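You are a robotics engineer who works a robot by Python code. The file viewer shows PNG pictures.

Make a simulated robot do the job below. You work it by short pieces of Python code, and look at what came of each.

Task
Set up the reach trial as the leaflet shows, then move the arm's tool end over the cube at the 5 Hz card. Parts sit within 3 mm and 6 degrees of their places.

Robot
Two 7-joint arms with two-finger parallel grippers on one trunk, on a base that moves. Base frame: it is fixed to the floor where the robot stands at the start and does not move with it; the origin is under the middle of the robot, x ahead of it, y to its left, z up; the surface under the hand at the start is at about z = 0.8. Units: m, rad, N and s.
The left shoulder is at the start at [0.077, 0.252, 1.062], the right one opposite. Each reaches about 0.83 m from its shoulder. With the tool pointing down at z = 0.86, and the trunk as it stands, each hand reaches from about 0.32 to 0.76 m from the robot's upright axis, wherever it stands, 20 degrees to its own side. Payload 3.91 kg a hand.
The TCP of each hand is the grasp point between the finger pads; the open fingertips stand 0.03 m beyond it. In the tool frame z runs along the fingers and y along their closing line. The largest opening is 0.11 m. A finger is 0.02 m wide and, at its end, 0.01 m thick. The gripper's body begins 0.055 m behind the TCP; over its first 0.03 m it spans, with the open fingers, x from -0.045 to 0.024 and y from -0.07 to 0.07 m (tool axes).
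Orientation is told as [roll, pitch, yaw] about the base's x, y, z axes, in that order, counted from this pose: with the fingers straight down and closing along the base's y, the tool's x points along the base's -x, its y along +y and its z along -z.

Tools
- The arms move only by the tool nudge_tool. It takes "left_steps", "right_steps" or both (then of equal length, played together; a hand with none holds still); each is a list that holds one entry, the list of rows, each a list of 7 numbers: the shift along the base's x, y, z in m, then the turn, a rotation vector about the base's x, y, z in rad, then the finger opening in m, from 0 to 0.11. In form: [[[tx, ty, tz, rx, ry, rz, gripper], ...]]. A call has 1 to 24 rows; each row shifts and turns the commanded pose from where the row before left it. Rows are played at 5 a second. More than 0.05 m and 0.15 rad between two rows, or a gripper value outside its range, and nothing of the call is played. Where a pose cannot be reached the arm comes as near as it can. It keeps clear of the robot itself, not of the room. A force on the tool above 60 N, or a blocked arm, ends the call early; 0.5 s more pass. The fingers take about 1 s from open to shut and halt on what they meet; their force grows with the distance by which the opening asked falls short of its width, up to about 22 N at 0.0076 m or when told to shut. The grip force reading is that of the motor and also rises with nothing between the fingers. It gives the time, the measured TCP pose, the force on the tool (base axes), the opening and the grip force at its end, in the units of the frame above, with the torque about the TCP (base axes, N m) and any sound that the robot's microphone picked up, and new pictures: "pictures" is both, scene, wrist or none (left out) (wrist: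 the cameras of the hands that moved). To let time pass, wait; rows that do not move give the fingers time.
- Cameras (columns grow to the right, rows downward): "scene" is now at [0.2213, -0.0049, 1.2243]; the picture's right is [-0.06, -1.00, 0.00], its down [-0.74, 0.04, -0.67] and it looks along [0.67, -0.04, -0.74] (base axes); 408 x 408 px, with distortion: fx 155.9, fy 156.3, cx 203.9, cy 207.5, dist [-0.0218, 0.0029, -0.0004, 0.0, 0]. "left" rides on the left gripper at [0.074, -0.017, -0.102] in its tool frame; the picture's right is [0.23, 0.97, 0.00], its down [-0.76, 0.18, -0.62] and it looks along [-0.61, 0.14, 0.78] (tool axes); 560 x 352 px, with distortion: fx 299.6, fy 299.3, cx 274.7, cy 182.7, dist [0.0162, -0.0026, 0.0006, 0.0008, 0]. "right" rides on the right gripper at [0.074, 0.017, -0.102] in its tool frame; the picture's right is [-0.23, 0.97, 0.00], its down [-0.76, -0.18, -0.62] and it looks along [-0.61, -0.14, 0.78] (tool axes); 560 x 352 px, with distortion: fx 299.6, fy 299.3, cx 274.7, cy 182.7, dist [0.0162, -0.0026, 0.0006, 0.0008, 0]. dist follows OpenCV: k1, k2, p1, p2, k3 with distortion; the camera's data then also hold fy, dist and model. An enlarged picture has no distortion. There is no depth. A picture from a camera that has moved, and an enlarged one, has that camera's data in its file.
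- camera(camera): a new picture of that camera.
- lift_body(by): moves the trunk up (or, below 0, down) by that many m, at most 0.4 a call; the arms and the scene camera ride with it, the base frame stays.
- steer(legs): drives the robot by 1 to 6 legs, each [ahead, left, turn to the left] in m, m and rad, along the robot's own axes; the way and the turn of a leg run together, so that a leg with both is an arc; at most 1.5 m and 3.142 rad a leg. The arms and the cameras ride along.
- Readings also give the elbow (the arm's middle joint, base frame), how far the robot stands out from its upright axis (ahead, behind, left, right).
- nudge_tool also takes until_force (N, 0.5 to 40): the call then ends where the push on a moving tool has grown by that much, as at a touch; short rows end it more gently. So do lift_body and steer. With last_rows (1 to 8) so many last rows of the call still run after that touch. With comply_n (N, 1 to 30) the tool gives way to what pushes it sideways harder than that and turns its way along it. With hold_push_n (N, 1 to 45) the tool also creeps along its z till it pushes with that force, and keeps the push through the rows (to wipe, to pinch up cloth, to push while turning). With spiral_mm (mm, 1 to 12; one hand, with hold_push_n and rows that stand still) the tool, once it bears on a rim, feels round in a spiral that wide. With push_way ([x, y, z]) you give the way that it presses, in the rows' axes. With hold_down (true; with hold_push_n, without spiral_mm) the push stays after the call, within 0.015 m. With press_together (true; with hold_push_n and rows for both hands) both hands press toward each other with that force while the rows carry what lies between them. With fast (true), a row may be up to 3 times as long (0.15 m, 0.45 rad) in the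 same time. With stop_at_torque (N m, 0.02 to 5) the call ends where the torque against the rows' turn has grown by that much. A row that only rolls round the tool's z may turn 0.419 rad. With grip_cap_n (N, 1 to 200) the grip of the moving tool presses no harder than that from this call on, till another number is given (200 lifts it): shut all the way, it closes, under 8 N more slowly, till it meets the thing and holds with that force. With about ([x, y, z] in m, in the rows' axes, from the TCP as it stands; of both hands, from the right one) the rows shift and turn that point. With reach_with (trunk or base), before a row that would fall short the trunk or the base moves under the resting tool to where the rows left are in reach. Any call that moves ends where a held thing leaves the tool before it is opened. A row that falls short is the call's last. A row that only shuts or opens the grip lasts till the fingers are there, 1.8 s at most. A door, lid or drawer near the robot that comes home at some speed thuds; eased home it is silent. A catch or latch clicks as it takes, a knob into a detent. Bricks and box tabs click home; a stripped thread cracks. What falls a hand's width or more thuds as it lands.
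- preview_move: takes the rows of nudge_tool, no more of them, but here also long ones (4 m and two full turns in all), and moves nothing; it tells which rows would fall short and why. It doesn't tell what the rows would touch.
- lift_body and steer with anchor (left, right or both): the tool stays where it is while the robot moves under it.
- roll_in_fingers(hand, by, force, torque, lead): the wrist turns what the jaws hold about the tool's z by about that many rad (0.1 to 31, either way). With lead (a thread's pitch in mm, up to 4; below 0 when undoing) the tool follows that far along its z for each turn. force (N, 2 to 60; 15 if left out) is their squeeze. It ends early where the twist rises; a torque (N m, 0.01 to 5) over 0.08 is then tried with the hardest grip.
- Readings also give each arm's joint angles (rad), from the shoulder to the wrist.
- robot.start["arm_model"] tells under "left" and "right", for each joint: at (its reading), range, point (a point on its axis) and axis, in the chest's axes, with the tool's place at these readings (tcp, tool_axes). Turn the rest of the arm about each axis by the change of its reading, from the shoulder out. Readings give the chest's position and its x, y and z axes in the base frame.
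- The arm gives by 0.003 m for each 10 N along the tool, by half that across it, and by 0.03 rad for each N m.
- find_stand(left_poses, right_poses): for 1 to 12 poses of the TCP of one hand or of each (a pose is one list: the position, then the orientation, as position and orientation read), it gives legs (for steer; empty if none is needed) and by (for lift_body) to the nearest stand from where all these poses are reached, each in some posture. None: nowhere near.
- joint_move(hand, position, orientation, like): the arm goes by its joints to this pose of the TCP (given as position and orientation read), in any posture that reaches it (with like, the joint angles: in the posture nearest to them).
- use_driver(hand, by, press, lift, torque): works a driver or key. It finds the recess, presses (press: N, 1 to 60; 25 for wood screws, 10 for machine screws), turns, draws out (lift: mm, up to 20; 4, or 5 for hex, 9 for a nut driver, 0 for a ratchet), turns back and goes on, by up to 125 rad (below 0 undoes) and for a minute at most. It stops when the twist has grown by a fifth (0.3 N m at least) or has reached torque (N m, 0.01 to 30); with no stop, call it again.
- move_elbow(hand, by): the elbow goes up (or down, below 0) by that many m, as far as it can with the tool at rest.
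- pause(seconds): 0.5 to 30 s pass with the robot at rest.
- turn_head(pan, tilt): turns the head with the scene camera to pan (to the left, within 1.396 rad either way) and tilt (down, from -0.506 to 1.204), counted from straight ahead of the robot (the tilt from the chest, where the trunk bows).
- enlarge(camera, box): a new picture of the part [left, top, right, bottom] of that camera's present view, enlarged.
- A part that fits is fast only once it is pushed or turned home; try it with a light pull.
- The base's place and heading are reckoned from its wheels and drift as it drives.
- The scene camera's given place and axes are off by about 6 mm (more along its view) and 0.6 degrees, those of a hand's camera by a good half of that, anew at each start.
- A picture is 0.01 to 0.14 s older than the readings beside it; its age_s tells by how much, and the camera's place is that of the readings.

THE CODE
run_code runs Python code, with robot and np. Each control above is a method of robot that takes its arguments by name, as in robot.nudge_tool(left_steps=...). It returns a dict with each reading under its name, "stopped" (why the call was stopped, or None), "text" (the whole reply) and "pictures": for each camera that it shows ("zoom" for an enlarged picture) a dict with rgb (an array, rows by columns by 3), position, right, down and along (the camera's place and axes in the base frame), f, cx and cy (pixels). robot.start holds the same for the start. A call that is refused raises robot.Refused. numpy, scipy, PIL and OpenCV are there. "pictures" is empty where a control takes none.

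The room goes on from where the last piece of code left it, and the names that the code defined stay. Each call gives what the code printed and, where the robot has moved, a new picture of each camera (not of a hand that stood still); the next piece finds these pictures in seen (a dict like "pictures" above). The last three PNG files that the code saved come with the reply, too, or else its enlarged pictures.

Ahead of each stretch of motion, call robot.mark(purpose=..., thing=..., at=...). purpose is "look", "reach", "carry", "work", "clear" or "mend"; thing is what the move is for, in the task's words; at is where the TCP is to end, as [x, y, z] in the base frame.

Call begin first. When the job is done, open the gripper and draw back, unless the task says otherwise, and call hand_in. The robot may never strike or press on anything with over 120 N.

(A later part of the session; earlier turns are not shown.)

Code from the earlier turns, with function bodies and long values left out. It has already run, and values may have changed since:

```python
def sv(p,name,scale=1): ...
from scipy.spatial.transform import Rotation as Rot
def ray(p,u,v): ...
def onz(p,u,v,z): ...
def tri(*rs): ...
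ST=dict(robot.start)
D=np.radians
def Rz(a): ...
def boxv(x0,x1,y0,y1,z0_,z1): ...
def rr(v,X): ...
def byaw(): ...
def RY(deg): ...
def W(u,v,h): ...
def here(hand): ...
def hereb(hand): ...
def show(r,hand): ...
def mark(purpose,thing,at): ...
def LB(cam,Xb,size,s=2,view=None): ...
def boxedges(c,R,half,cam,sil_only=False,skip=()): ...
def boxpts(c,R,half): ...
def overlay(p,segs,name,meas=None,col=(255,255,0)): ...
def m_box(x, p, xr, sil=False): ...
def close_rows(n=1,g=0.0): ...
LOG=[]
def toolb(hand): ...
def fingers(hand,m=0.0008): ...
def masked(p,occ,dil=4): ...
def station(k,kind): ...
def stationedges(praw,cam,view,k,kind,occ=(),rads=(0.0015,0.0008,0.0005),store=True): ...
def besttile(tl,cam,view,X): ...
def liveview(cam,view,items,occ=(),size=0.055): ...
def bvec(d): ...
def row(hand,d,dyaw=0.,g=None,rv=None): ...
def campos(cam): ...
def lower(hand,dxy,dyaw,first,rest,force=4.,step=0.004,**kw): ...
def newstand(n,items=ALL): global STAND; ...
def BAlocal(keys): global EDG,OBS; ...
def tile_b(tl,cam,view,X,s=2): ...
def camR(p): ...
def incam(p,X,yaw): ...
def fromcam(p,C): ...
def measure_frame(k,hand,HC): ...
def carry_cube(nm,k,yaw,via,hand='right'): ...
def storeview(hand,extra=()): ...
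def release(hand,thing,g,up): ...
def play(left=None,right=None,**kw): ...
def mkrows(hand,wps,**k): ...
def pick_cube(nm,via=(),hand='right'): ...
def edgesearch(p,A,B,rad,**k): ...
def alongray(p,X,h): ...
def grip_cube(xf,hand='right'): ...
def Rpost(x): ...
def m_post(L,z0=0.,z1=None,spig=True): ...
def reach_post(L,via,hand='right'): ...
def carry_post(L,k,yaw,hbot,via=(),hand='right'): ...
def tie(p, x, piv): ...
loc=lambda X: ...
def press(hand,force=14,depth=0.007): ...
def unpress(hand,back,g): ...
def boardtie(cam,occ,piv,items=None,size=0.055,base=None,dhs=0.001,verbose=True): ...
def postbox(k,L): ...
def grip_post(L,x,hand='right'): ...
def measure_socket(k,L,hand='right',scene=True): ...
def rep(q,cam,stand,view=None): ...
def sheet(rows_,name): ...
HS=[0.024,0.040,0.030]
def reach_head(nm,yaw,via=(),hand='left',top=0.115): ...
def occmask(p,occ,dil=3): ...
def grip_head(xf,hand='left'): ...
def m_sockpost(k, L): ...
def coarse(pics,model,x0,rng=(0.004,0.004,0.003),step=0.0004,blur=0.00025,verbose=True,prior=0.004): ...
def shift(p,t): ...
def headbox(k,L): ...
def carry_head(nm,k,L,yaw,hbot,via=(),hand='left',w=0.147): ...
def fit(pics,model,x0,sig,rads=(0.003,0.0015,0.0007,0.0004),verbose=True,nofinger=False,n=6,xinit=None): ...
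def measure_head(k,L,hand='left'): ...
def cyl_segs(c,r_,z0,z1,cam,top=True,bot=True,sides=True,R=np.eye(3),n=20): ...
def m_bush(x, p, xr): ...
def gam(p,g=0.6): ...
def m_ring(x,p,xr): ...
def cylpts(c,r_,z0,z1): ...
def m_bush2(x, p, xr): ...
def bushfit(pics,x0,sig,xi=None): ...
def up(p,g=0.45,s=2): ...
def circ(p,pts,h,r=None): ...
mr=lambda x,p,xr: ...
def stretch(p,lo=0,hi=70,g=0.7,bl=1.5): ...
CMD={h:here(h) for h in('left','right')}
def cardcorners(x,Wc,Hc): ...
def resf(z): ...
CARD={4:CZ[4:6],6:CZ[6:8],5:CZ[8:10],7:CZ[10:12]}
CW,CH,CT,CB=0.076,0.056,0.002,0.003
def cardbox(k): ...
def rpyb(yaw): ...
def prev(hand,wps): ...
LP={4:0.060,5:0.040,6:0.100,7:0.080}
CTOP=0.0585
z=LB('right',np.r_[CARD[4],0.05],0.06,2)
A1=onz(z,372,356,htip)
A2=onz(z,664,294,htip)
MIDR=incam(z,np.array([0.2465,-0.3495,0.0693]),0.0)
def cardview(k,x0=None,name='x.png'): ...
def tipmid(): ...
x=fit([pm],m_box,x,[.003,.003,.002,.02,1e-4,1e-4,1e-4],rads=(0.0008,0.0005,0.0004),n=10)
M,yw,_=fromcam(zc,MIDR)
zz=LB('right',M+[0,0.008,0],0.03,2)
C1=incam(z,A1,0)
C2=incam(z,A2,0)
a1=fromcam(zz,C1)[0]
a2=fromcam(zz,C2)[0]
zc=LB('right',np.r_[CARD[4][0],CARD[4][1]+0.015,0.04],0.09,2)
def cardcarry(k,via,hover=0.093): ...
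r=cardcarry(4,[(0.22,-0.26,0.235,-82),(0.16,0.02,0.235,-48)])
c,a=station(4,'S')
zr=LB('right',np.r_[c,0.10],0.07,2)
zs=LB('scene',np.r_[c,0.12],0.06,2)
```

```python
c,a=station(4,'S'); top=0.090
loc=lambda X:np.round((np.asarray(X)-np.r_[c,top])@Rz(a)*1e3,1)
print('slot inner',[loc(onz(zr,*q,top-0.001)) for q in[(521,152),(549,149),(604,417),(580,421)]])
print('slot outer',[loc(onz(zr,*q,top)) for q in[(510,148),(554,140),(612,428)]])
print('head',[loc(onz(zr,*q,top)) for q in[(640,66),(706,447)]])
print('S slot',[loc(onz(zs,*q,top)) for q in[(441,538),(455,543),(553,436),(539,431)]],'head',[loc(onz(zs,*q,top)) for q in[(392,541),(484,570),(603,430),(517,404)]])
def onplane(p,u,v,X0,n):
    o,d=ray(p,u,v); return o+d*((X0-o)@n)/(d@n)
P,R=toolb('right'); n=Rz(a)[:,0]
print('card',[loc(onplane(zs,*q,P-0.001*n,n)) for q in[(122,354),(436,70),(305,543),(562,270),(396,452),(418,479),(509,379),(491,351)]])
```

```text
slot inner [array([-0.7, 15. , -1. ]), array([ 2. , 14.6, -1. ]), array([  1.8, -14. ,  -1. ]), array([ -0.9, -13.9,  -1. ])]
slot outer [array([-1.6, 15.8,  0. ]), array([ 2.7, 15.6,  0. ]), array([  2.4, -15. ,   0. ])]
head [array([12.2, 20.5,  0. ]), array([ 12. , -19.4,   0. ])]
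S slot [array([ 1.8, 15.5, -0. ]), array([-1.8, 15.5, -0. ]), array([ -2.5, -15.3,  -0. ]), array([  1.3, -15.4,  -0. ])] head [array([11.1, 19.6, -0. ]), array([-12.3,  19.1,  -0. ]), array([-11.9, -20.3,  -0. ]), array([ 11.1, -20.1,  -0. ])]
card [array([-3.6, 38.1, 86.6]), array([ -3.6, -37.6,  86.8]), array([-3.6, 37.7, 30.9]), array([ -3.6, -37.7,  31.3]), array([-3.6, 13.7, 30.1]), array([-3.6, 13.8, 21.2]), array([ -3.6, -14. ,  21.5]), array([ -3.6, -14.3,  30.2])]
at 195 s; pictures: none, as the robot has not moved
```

```python
TW,TL=0.028,0.009
def cardR(x): return Rz(x[3])@Rot.from_rotvec([x[5],x[4],0]).as_matrix()
def card_segs(x,cam,xr=None):
    # x: u,v,h of the middle of the body's lower edge, yaw, tilts
    xr=x if xr is None else xr
    R=cardR(x); o=np.array(x[:3]); d=(cam-np.array(xr[:3]))@cardR(xr); s=np.sign(d[0]); t=np.sign(d[1]); P=lambda a,b,c:o+R@np.array([a*CT/2,b,c])
    w=CW/2; q=TW/2
    S=[(P(s,-w,CH),P(s,w,CH)),(P(-s,-w,CH),P(-s,w,CH)),(P(s,w,0),P(s,w,CH)),(P(s,-w,0),P(s,-w,CH)),(P(s,q,0),P(s,w,0)),(P(s,-q,0),P(s,-w,0)),
       (P(s,-q,-TL),P(s,q,-TL)),(P(s,q,0),P(s,q,-TL)),(P(s,-q,0),P(s,-q,-TL))]
    if abs(d[1])>w: S+=[(P(-s,t*w,0),P(-s,t*w,CH)),(P(-s,t*w,CH),P(s,t*w,CH)),(P(-s,t*w,0),P(s,t*w,0))]
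    return S
def card_occ(x,m=0.0006):
    R=cardR(x); o=np.array(x[:3])
    return [o+boxv(-CT/2-m,CT/2+m,-CW/2-m,CW/2+m,-m,CH+m)@R.T,o+boxv(-CT/2-m,CT/2+m,-TW/2-m,TW/2+m,-TL-m,0)@R.T]
def head_segs(x,cam,xr=None):
    # x: u,v,h of the top's middle, yaw
    xr=x if xr is None else xr
    g=lambda x:(np.array([x[0],x[1],x[2]-HS[2]/2]),Rz(x[3]),np.array(HS)/2)
    V=boxpts(*g(x)); S=[(V[i],V[j]) for i,j in boxedges(*g(xr),cam)]
    return S
def slot_segs(x,a=0.0021,b=0.0154,dz=0):
    R=Rz(x[3]); P=lambda i,j:np.array(x[:3])+R@np.array([i*a,j*b,dz]); return [(P(1,1),P(1,-1)),(P(-1,1),P(-1,-1)),(P(1,1),P(-1,1)),(P(1,-1),P(-1,-1))]
def cardmeas(k,CC=None,verbose=True,sz=(0.10,0.06)):
    c,a=station(k,'S'); top=LP[k]+0.030; P,R=toolb('right'); fo=fingers('right')
    zr=LB('right',(np.r_[c,top]+P-[0,0,0.045])/2+Rz(a)[:,1]*0.008,sz[0],2); zs=LB('scene',(np.r_[c,top]+P-[0,0,0.04])/2,sz[1],2)
    if CC is None: x0=np.r_[P+R@np.array([0,0,0.0645]),D(hereb('right')[1]+90),0,0]
    else: X,yw,_=fromcam(zr,CC); x0=np.r_[X,yw,0,0]
    h0=np.r_[c,top,a]; o={}
    for nm,p in(('R',zr),('S',zs)):
        pc=masked(p,fo); mc=lambda x,p,xr:card_segs(x,p['position'],xr); mh=lambda x,p,xr:head_segs(x,p['position'],xr)
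        n=Rz(a)[:,0]
        xc=coarse([pc],mc,x0,rng=(0.0036,0.0036,0.0024),verbose=False)
        xc=fit([pc],mc,x0,[.003,.003,.003,.02,.003,.01],rads=(0.0008,0.0005,0.0004),n=10,xinit=xc,verbose=False)
        ph=masked(p,fo+card_occ(xc)); xh=coarse([ph],mh,h0,rng=(0.004,0.004,0),verbose=False)
        xh=fit([ph],mh,h0,[.004,.004,1e-5,.02],rads=(0.0008,0.0005,0.0004),n=10,xinit=xh,verbose=False)
        o[nm]=(pc,ph,xc,xh)
        if verbose: print('  ',nm,'alone: head-card (radial,tang,up) mm',np.round((xh[:3]-xc[:3])@Rz(a)*1e3,2),'dyaw',round(np.degrees(xh[3]-xc[3]),2))
    # joint: card(6), head(4), scene shift(3)
    pics=[dict(o['R'][0],w='Rc'),dict(o['R'][1],w='Rh'),dict(o['S'][0],w='Sc'),dict(o['S'][1],w='Sh')]
    def model(x,p,xr):
        t=x[10:13] if p['w'][0]=='S' else np.zeros(3); tr=xr[10:13] if p['w'][0]=='S' else np.zeros(3)
        S=card_segs(x[:6],p['position']-tr,xr[:6]) if p['w'][1]=='c' else head_segs(x[6:10],p['position']-tr,xr[6:10])
        return [(A+t,B+t) for A,B in S]
    # start from the single fits' edges: triangulate the card's offset from the head
    xR,hR,xS,hS=o['R'][2],o['R'][3],o['S'][2],o['S'][3]; t=hS[:3]-hR[:3]
    un=lambda v:v/np.linalg.norm(v)
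    X,e=tri((zr['position'],un(xR[:3]-zr['position'])),(zs['position']-t,un(xS[:3]-zs['position'])))
    xi=np.r_[X,xR[3:],hR,t]
    x=fit(pics,model,np.r_[x0,h0,0,0,0],[.004,.004,.004,.02,.004,.01,.004,.004,.002,.02,.003,.003,.003],rads=(0.001,0.0006,0.0004),n=10,xinit=xi,verbose=verbose)
    tab=x[:3]+cardR(x[:6])@np.array([0,0,-TL]); d=x[6:9]-tab
    print('   slot-tab: radial %.2f tang %.2f gap %.2f mm, dyaw %.2f deg; tilts'%(*((d@Rz(a))*[1e3,1e3,-1e3]),np.degrees(x[9]-x[3])),np.round(np.degrees(x[4:6]),2),'tri err',np.round(e[0]*1e3,2))
    ims=[]
    for j,(nm,p) in enumerate((('R',zr),('S',zs))):
        t=x[10:13]*j; S=model(x,pics[2*j],x)+model(x,pics[2*j+1],x)+[(A+t,B+t) for A,B in slot_segs(x[6:10])]
        im=overlay(gam(p,0.8),S,None,list(fit.meas[2*j])+list(fit.meas[2*j+1])); ims.append(im.resize((int(im.width*700/im.height),700)))
    sheet([ims],'x.png')
    cardmeas.x=x; cardmeas.CC=incam(zr,x[:3],x[3]); cardmeas.zr=zr; cardmeas.zs=zs
    return d,np.degrees(x[9]-x[3])
d,dy=cardmeas(4)
```

```text
R alone: head-card (radial,tang,up) mm [  2.21   0.45 -28.72] dyaw -1.23
   S alone: head-card (radial,tang,up) mm [  3.49  -0.58 -31.18] dyaw -1.11
fit [ 0.1159  0.2022  0.1204  1.0554 -0.0016 -0.0029  0.1168  0.2042  0.0907
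  1.0389 -0.0002 -0.0009  0.0008] n 298 med|r| mm 0.067 inl 266
   slot-tab: radial 2.12 tang 0.20 gap 20.66 mm, dyaw -0.95 deg; tilts [-0.09 -0.17] tri err 0.06
at 195 s; pictures: x.png
```

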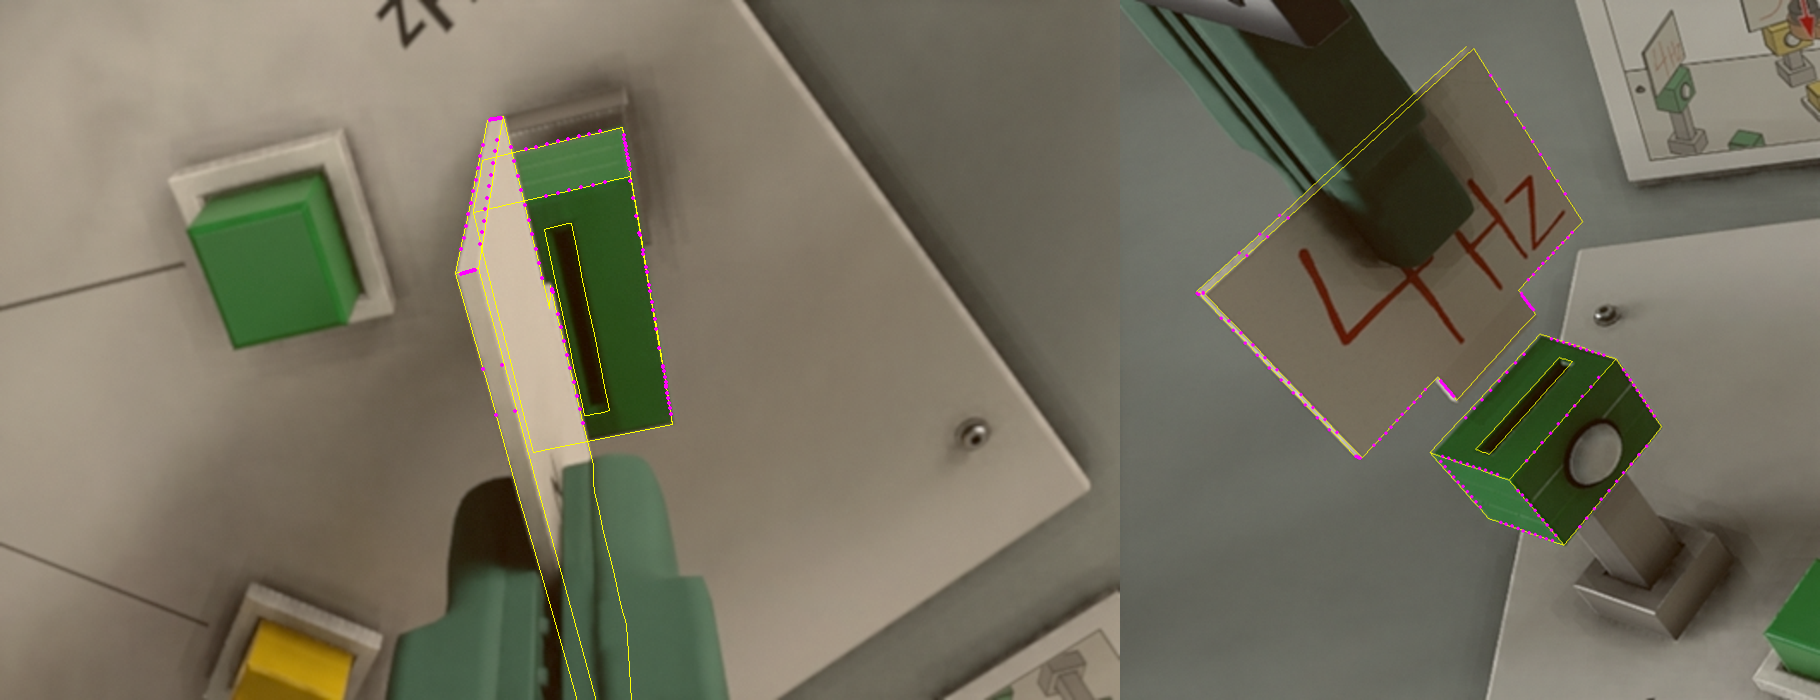

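```python
def near(k,d,dy,leave=0.003):
    dz=d[2]+leave
    rows=[row('right',(d[0]*.6,d[1]*.6,dz*.45),dy*.6),row('right',(d[0]*.4,d[1]*.4,dz*.4),dy*.4),row('right',(0,0,dz*.15))]
    r=play(right=rows); show(r,'right'); return cardmeas(k,cardmeas.CC,verbose=False)
d,dy=near(4,d,dy)
```

```text
[right] rows 3 moved-commanded (board, mm) [0.6 2.  1.1]
right t=196.0 b=[0.119  0.2047 0.1647] yaw=-30.61 rp=[ 0.11 -0.17] F=[-0.3, 0.7, -0.8] T=[0.01, -0.02, 0.01] w=0.0011 gf=22.0 elbow=[ 0.063  -0.0963  0.3173] q=[2.342, -0.101, -1.524, 1.155, -1.396, 1.676, -1.122] stopped=None
   > right joints allow a turn about the tool's z of: [4.189, -1.745]
   slot-tab: radial -1.47 tang -1.59 gap 3.35 mm, dyaw -0.45 deg; tilts [-0.21 -0.22] tri err 0.36
at 196 s; pictures: scene, right, x.png
```

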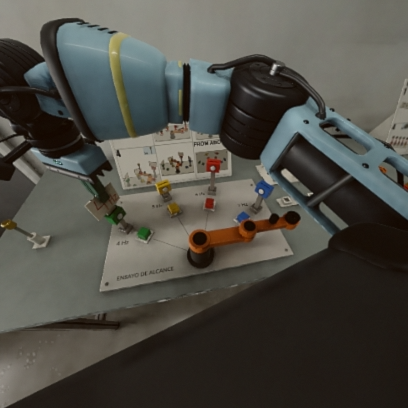

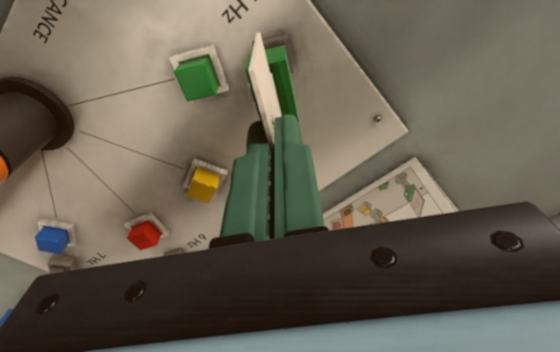

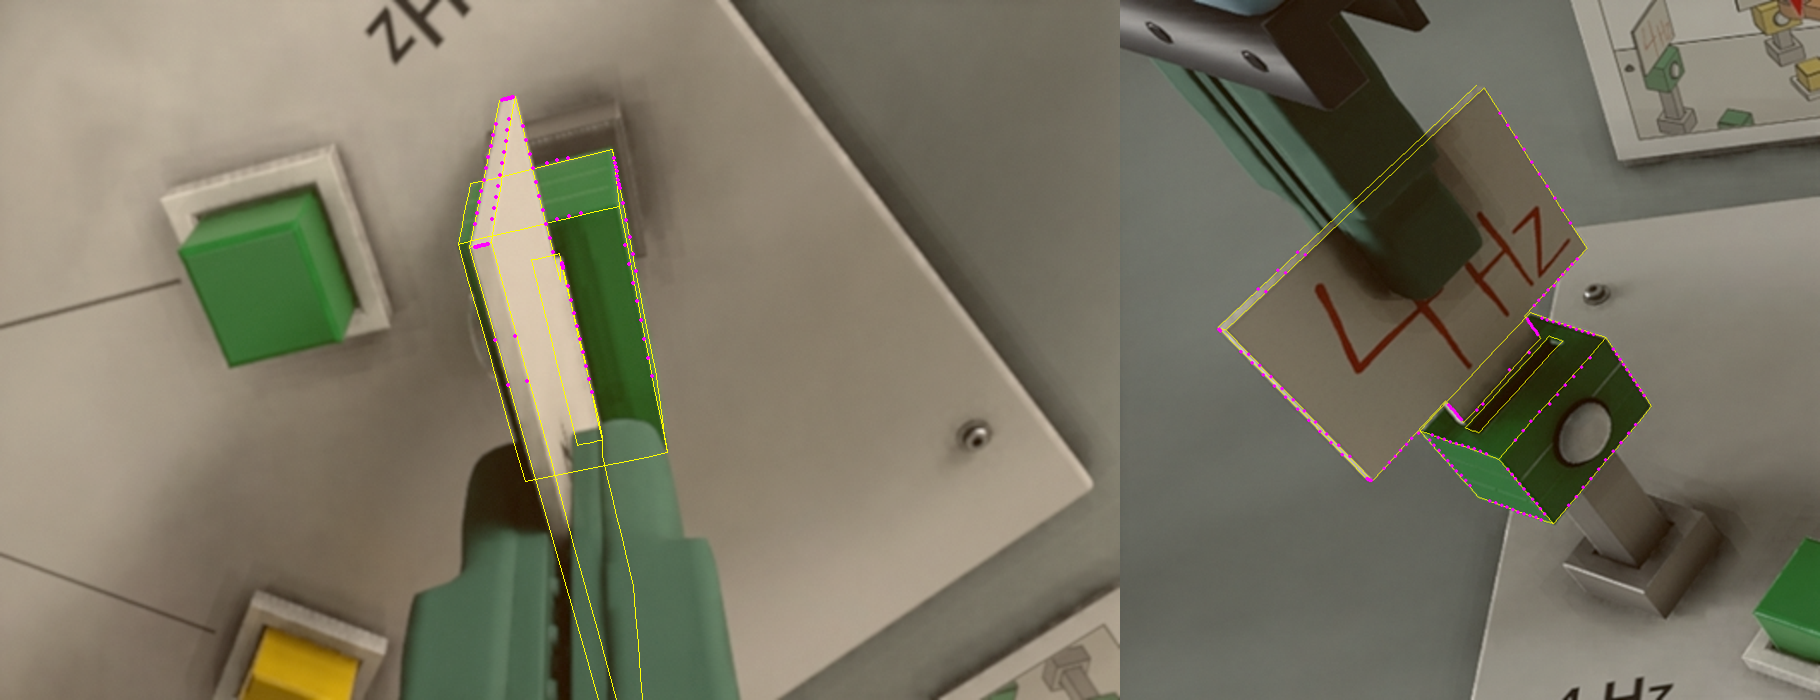

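```python
print('residual',np.round((CMD['right'][0]-here('right')[0])@Rz(byaw())*1e3,1)); print([(h,np.round(dc@Rz(byaw())*1e3,1),np.round((dm-dc)@Rz(byaw())*1e3,1)) for h,dc,dm,s in LOG[-7:]])
def cardin(d,dy,force=8):
    g=-d[2]; c0=campos('right'); p0=hereb('right')[0]
    rows=[row('right',(d[0],d[1],-0.2*g),dy),row('right',(0,0,-0.4*g)),row('right',(0,0,-0.4*g-0.001))]+[row('right',(0,0,-0.0035))]*4
    r=play(right=rows,until_force=force); show(r,'right')
    print('   went (mm): camera',np.round((campos('right')-c0)*1e3,1),'tcp',np.round((hereb('right')[0]-p0)*1e3,1)); return r
r=cardin(d*[0.9,0.9,1],dy)
d,dy=cardmeas(4,cardmeas.CC,verbose=False)
```

```text
residual [-0.4  0.1  0.1]
[('left', array([ 99.1, 544.5,  78.1]), array([-0.9,  2.1, -1.5])), ('right', array([ 106.7,   -3.4, -124.4]), array([-1.1,  2.3, -1.2])), ('right', array([  0.8,  -0.7, -33. ]), array([-0.7, -1.4, -1.1])), ('right', array([0., 0., 0.]), array([ 0.4, -0.9,  1.3])), ('right', array([ 0.,  0., 14.]), array([0.9, 1.4, 1.5])), ('right', array([-130.1,  555.3,  102. ]), array([-0.2, -3.4, -2.7])), ('right', array([  0.9,   1.9, -17.7]), array([0.6, 2. , 1.1]))]
   [right] rows 7 moved-commanded (board, mm) [ 0.2 -0.7  5.8]
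right t=198.2 b=[0.1198 0.2021 0.1522] yaw=-31.13 rp=[ 0.06 -0.29] F=[0.6, 0.1, 1.3] T=[-0.02, -0.01, -0.01] w=0.0011 gf=22.5 elbow=[ 0.0689 -0.0983  0.3082] q=[2.321, -0.093, -1.536, 1.175, -1.408, 1.658, -1.107] stopped=stopped in row 7 (right hand): the force on the tool changed by as much as was asked; the commanded pose now lies on the row's line, as far along as the tool got
   > right joints allow a turn about the tool's z of: [4.189, -1.92]
   > stopped in row 7 (right hand): the force on the tool changed by as much as was asked; the commanded pose now lies on the row's line, as far along as the tool got
   went (mm): camera [ -0.8  -0.7 -12.6] tcp [  0.8  -2.6 -12.5]
   slot-tab: radial 0.34 tang -0.54 gap -8.51 mm, dyaw 0.39 deg; tilts [ 0.02 -0.16] tri err 0.17
at 198 s; pictures: scene, right, x.png
```

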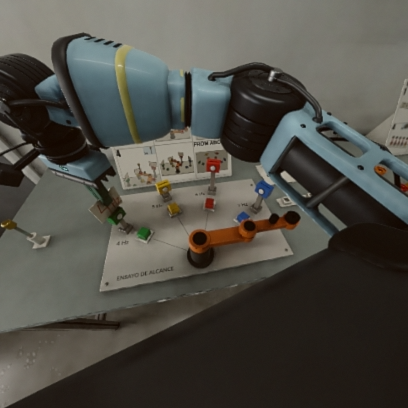

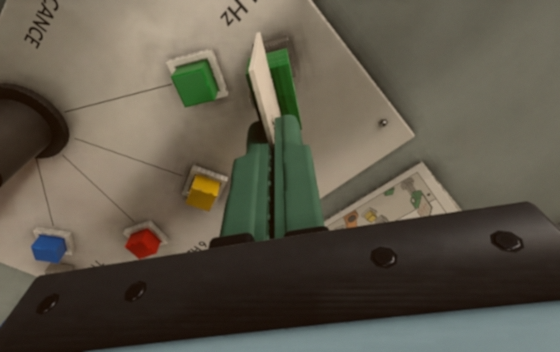

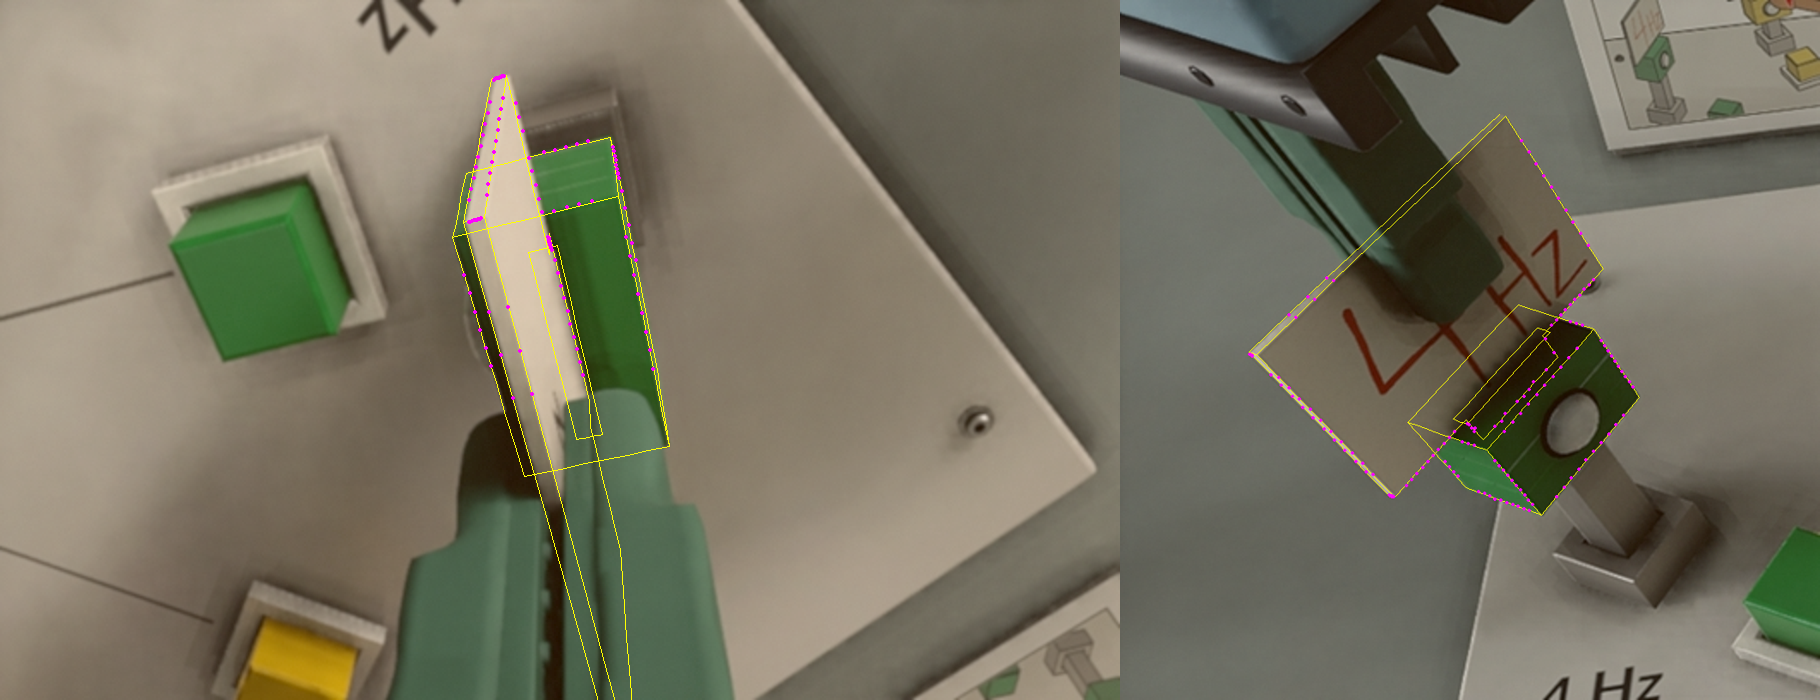

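```python
def tocard(k_old,k,via):
    w=release('right','%d Hz card'%k_old,0.02,LP[k_old]+0.030+CH+0.030+0.022)
    rows=mkrows('right',[w]+[(W(*q[:3]),RY(q[3])) for q in via]+[(W(*CARD[k],0.135),RY(-90)),(W(*CARD[k],CTOP+0.030+0.010),RY(-90))],blend=0.035)
    n0=next(i for i in range(len(rows)) if sum(q[2] for q in rows[:i+1])>0.035)+1
    print(len(rows),n0)
    return rows,n0
def cardpickmeas(k,verbose=True):
    P,R=toolb('right')
    zc=LB('right',np.r_[CARD[k][0],CARD[k][1]+0.015,0.04],0.11,2); pm=masked(zc,fingers('right'))
    x0=[*CARD[k],0.002,0.0,CT,CW,CH]
    x=coarse([pm],m_box,x0,rng=(0.004,0.004,0.0),verbose=verbose)
    x=fit([pm],m_box,x,[.003,.003,.001,.02,1e-4,1e-4,1e-4],rads=(0.0008,0.0005,0.0004),n=10,verbose=verbose)
    overlay(gam(pm,0.8),m_box(x,pm,x),'x.png',fit.meas[0])
    M,yw,_=fromcam(zc,MIDR); d=np.r_[x[0]-M[0],x[1]-M[1],x[2]+CH-0.022-M[2]]; res=(CMD['right'][0]-here('right')[0])@Rz(byaw())
    print('   card - tips (mm)',np.round(d*1e3,2),'dyaw',round(np.degrees(x[3]-yw),2),'residual',np.round(res*1e3,1))
    return d,np.degrees(x[3]-yw),res
rows,n0=tocard(4,5,[(0.17,0.05,0.215,-50),(0.26,-0.28,0.20,-85)])
mark('reach','5 Hz card',W(*CARD[5],CTOP+0.008))
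r=play(right=rows); show(r,'right')
d,dy,res=cardpickmeas(5)
c,a=station(4,'S'); sv(gam(LB('scene',np.r_[c,0.09],0.08,2),0.8),'y.png')
```

```text
[right] rows 1 moved-commanded (board, mm) [-0.   0.1 -0.1]
21 2
   [right] rows 21 moved-commanded (board, mm) [-0.7 -0.5  0.7]
right t=203.4 b=[ 0.3266 -0.4526  0.0991] yaw=-90.09 rp=[ 0.06 -0.11] F=[0.0, -0.2, -0.5] T=[0.0, 0.02, -0.03] w=0.02 gf=0.0 elbow=[ 0.0181 -0.4422  0.2663] q=[2.218, 1.004, -1.592, 0.855, -1.573, 1.639, -1.503] stopped=None
   > right joints allow a turn about the tool's z of: [4.363, -1.396]
   coarse [-2.4  0.   0. ] score 0.598 median 0.331 n 60
fit [ 0.3245 -0.4515  0.0018  0.0038  0.002   0.076   0.056 ] n 79 med|r| mm 0.115 inl 62
   card - tips (mm) [ -1.35   0.69 -33.06] dyaw 0.26 residual [ 0.2  0.7 -0.4]
at 203 s; pictures: scene, right, x.png, y.png
```

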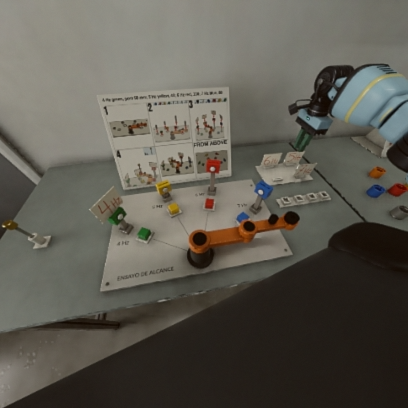

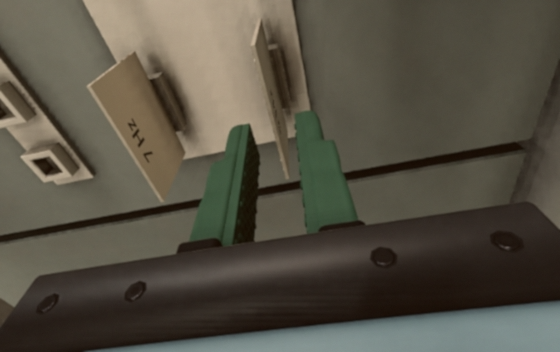

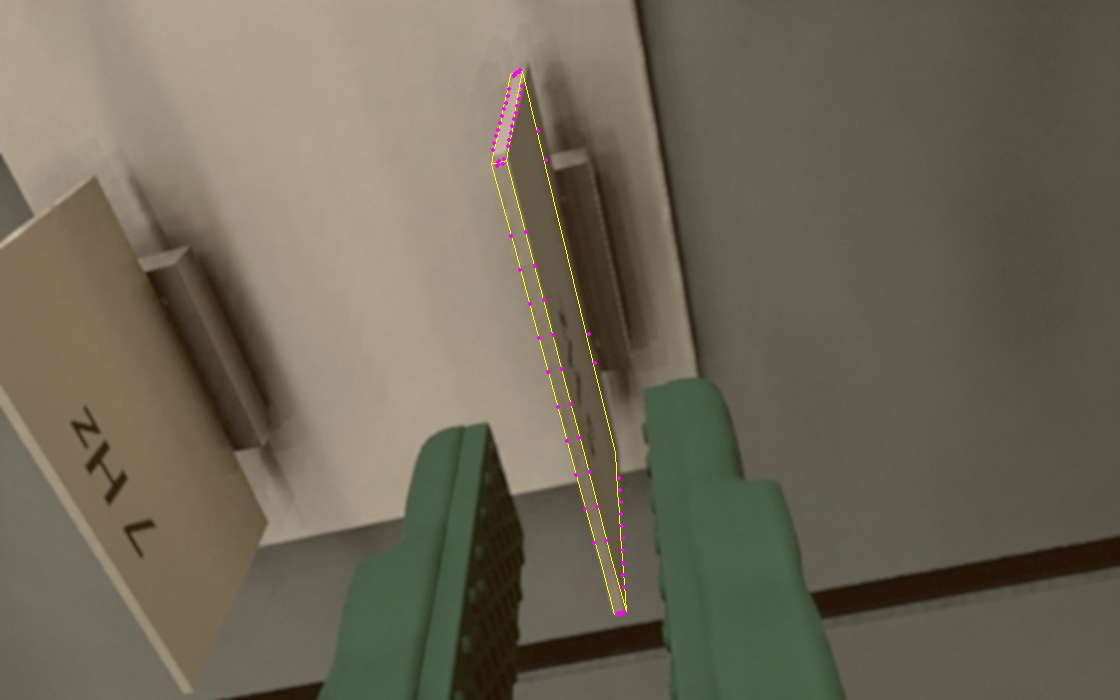

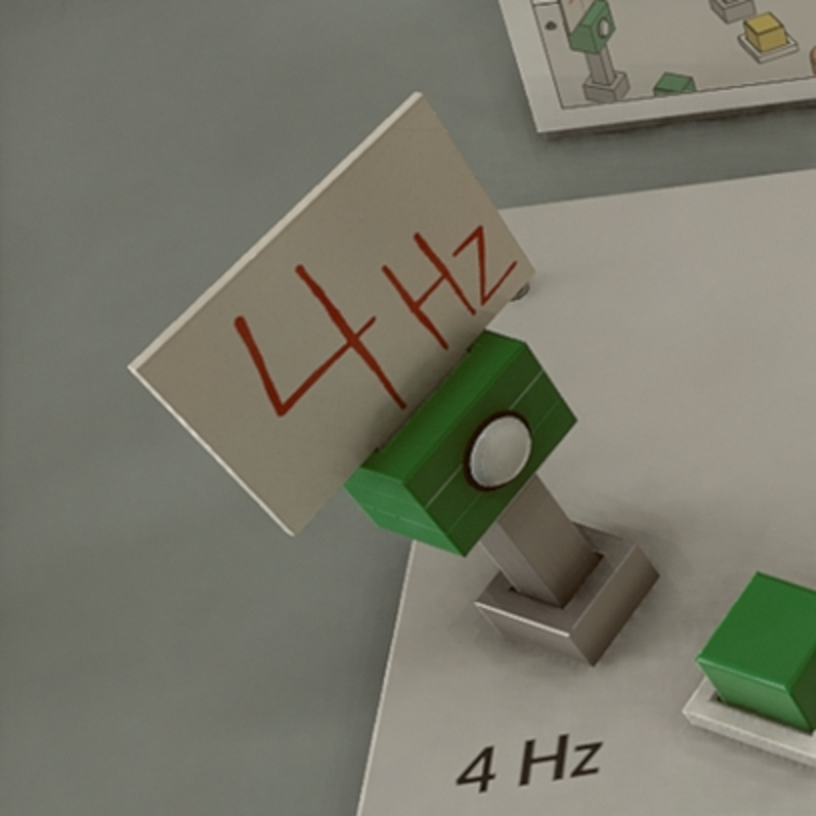

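```python
def carddown(k,d,dy,res):
    r=lower('right',d[:2]-res[:2]*0.8,dy,0.015,-d[2]-0.015,force=3,step=0.009)
    return cardpickmeas(k,False)
d,dy,res=carddown(5,d,dy,res)
```

```text
[right] rows 5 moved-commanded (board, mm) [-0.5  1.7 -3.1]
right t=205.1 b=[ 0.3246 -0.4507  0.0629] yaw=-90.09 rp=[ 0.17 -0.11] F=[-0.1, 0.1, 0.7] T=[0.01, 0.01, -0.02] w=0.02 gf=0.0 elbow=[ 0.0159 -0.445   0.2517] q=[2.149, 1.016, -1.59, 0.88, -1.564, 1.571, -1.489] stopped=None
   > right joints allow a turn about the tool's z of: [4.363, -1.396]
   went (mm): camera [ -0.6   1.3 -33.4] tcp [ -2.    1.9 -36.2]
   card - tips (mm) [-0.42 -0.46  1.69] dyaw 0.19 residual [ 0.5 -0.7  1.9]
at 205 s; pictures: scene, right, x.png
```

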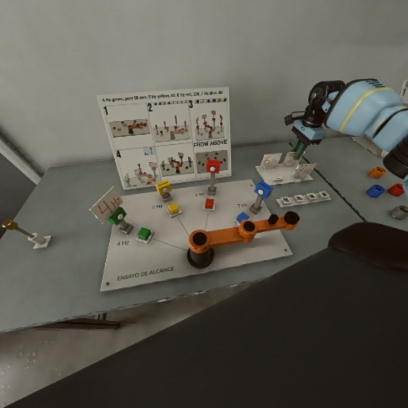

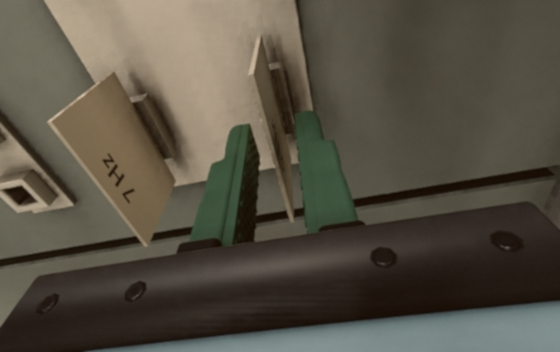

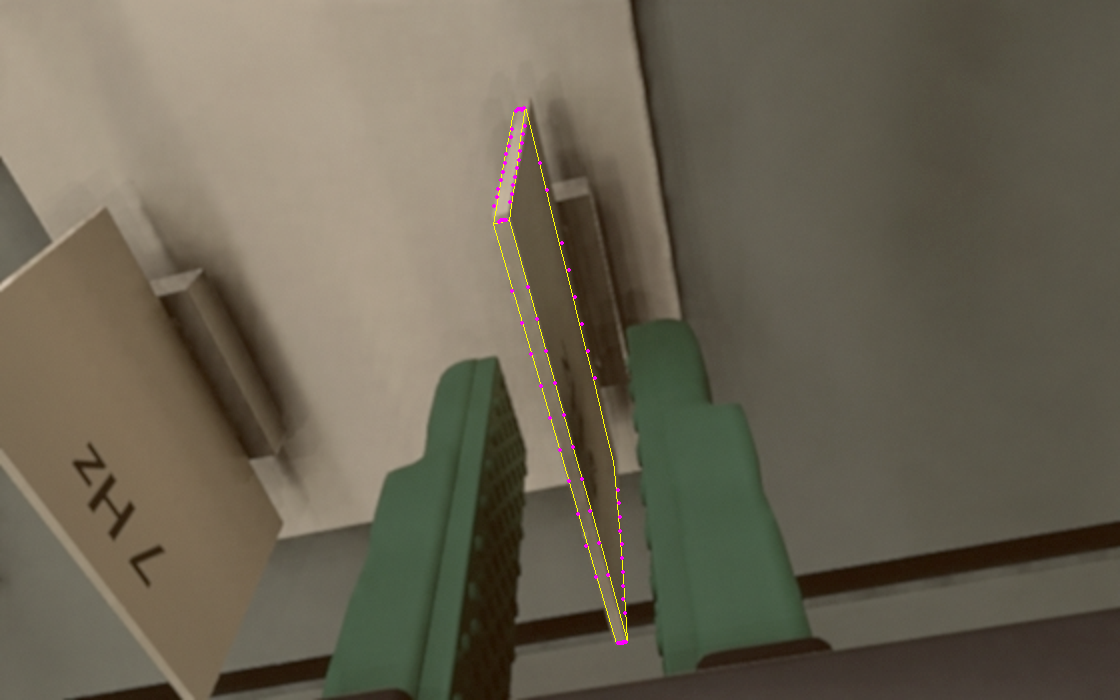

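```python
def cardgrip(k):
    r=play(right=close_rows(1,0.0)); show(r,'right')
    assert 0.0003<ST['right_grip_width']<0.003 and np.abs(ST['right_wrist_force']).max()<6
    zc=LB('right',np.r_[CARD[k][0],CARD[k][1]+0.015,0.04],0.11,2); pm=masked(zc,fingers('right'))
    x0=[*CARD[k],0.002,0.0,CT,CW,CH]; x=coarse([pm],m_box,x0,rng=(0.004,0.004,0.002),verbose=False)
    x=fit([pm],m_box,x,[.003,.003,.001,.02,1e-4,1e-4,1e-4],rads=(0.0008,0.0005,0.0004),n=10)
    return incam(zc,x[:3],x[3])
def resid(): return (CMD['right'][0]-here('right')[0])@Rz(byaw())
CC=cardgrip(5)
r=cardcarry(5,[(0.285,-0.33,0.215,-88),(0.235,-0.10,0.235,-78),(0.222,0.03,0.228,-72)],hover=0.086)
d,dy=cardmeas(5,CC); print('residual',np.round(resid()*1e3,1))
```

```text
[right] rows 1 moved-commanded (board, mm) [ 0.5 -0.   0.1]
right t=205.7 b=[ 0.3251 -0.4508  0.063 ] yaw=-89.57 rp=[ 0.29 -0.23] F=[-0.5, -0.3, 0.5] T=[0.0, -0.01, -0.03] w=0.0009 gf=21.8 elbow=[ 0.0159 -0.445   0.2517] q=[2.149, 1.014, -1.59, 0.878, -1.564, 1.569, -1.499] stopped=None
   > right joints allow a turn about the tool's z of: [4.363, -1.396]
fit [ 0.3251 -0.4504  0.0037 -0.0055  0.002   0.076   0.056 ] n 49 med|r| mm 0.066 inl 41
   [right] rows 3 moved-commanded (board, mm) [-0.3 -0.6  1.4]
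right t=206.9 b=[ 0.3248 -0.4514  0.0784] yaw=-89.57 rp=[ 0.17 -0.23] F=[0.1, 0.5, 0.0] T=[0.01, 0.03, 0.02] w=0.0009 gf=22.0 elbow=[ 0.0164 -0.4463  0.257 ] q=[2.175, 1.016, -1.585, 0.88, -1.571, 1.599, -1.497] stopped=None
   > right joints allow a turn about the tool's z of: [4.363, -1.396]
18
   [right] rows 18 moved-commanded (board, mm) [ 1.9 -0.9 -0.5]
right t=211.0 b=[0.2227 0.0795 0.1552] yaw=-70.20 rp=[-0.29  0.06] F=[-0.2, -0.1, -0.4] T=[0.03, 0.03, -0.02] w=0.0009 gf=22.1 elbow=[ 0.0884 -0.1965  0.3198] q=[2.354, 0.209, -1.623, 1.204, -1.363, 1.642, -0.703] stopped=None
   > right joints allow a turn about the tool's z of: [4.014, -2.269]
   R alone: head-card (radial,tang,up) mm [ -0.23  -1.15 -26.11] dyaw -0.69
   S alone: head-card (radial,tang,up) mm [  1.23  -1.19 -26.35] dyaw 1.13
fit [ 0.221   0.082   0.0959  0.3493  0.0032  0.008   0.2211  0.0811  0.0706
  0.3443  0.0005 -0.0008 -0.0008] n 285 med|r| mm 0.083 inl 252
   slot-tab: radial -0.16 tang -0.95 gap 16.28 mm, dyaw -0.29 deg; tilts [0.19 0.46] tri err 0.08
residual [-1.2  0.6  0.5]
at 211 s; pictures: scene, right, x.png
```

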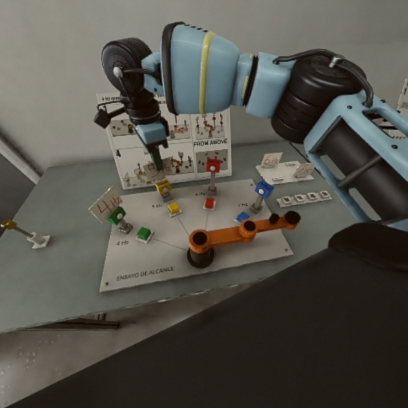

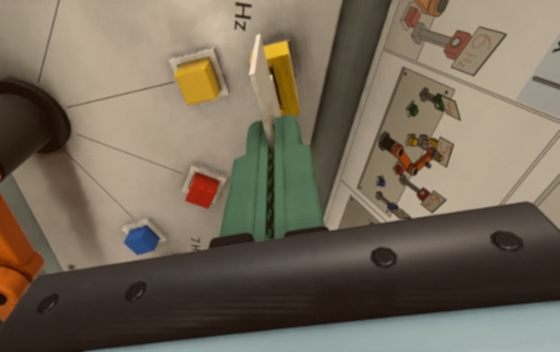

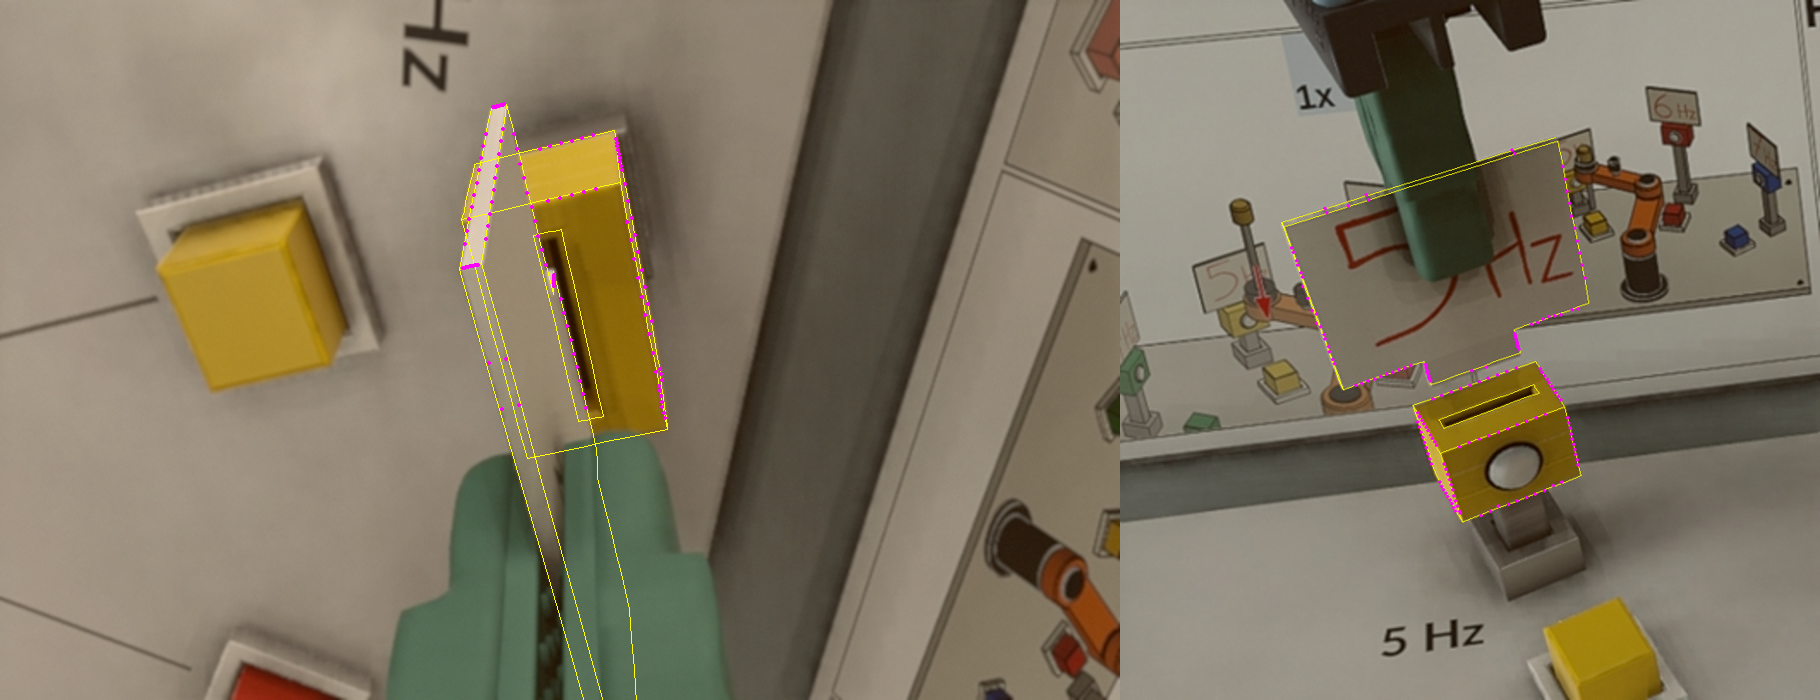

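```python
d,dy=near(5,d-np.r_[resid()[:2]*0.5,0],dy); print('residual',np.round(resid()*1e3,1))
```

```text
[right] rows 3 moved-commanded (board, mm) [-1.   0.   1.1]
right t=211.8 b=[0.2225 0.0782 0.143 ] yaw=-70.20 rp=[-0.17  0.11] F=[1.1, -0.4, 0.3] T=[0.01, -0.01, -0.01] w=0.0009 gf=22.1 elbow=[ 0.0856 -0.2005  0.312 ] q=[2.334, 0.216, -1.632, 1.22, -1.377, 1.621, -0.698] stopped=None
   > right joints allow a turn about the tool's z of: [4.014, -2.269]
   slot-tab: radial -0.34 tang 0.34 gap 3.68 mm, dyaw -0.24 deg; tilts [0.16 0.45] tri err 0.23
residual [-0.1  0.4 -0.4]
at 212 s; pictures: scene, right, x.png
```

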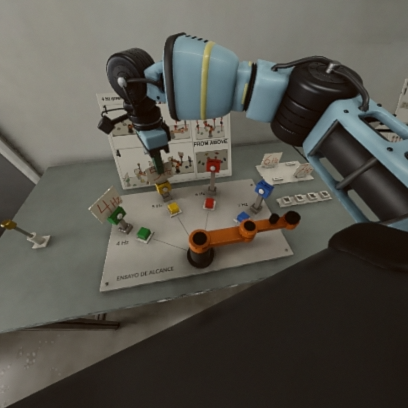

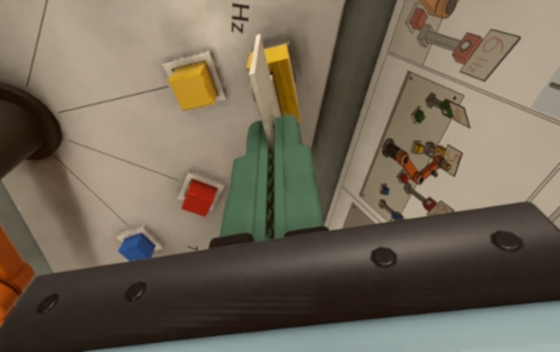

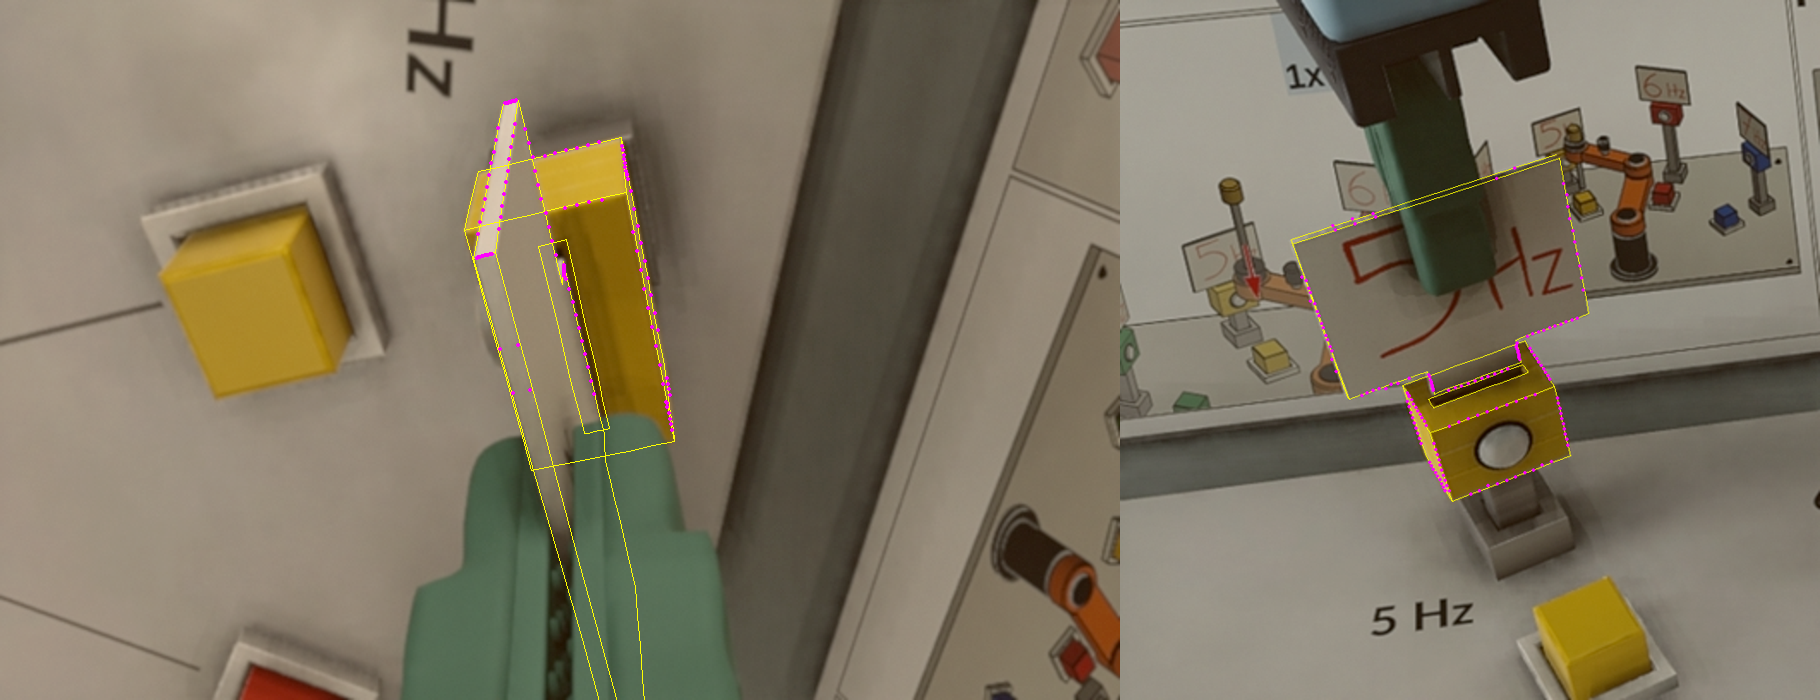

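```python
r=cardin(d*[0.8,0.8,1],dy)
d,dy=cardmeas(5,cardmeas.CC,verbose=False)
```

```text
[right] rows 7 moved-commanded (board, mm) [0.9 2.  6.4]
right t=213.9 b=[0.2231 0.0804 0.1307] yaw=-70.72 rp=[-0.23  0.17] F=[-0.1, 0.0, -0.7] T=[-0.02, -0.01, -0.04] w=0.0009 gf=22.0 elbow=[ 0.0893 -0.1992  0.3019] q=[2.316, 0.218, -1.639, 1.229, -1.391, 1.606, -0.684] stopped=stopped in row 7 (right hand): the force on the tool changed by as much as was asked; the commanded pose now lies on the row's line, as far along as the tool got
   > right joints allow a turn about the tool's z of: [4.014, -2.269]
   > stopped in row 7 (right hand): the force on the tool changed by as much as was asked; the commanded pose now lies on the row's line, as far along as the tool got
   went (mm): camera [  0.7   0.6 -11.3] tcp [  0.6   2.2 -12.3]
   slot-tab: radial 0.09 tang -0.64 gap -8.45 mm, dyaw 0.78 deg; tilts [0.15 0.42] tri err 0.24
at 214 s; pictures: scene, right, x.png
```

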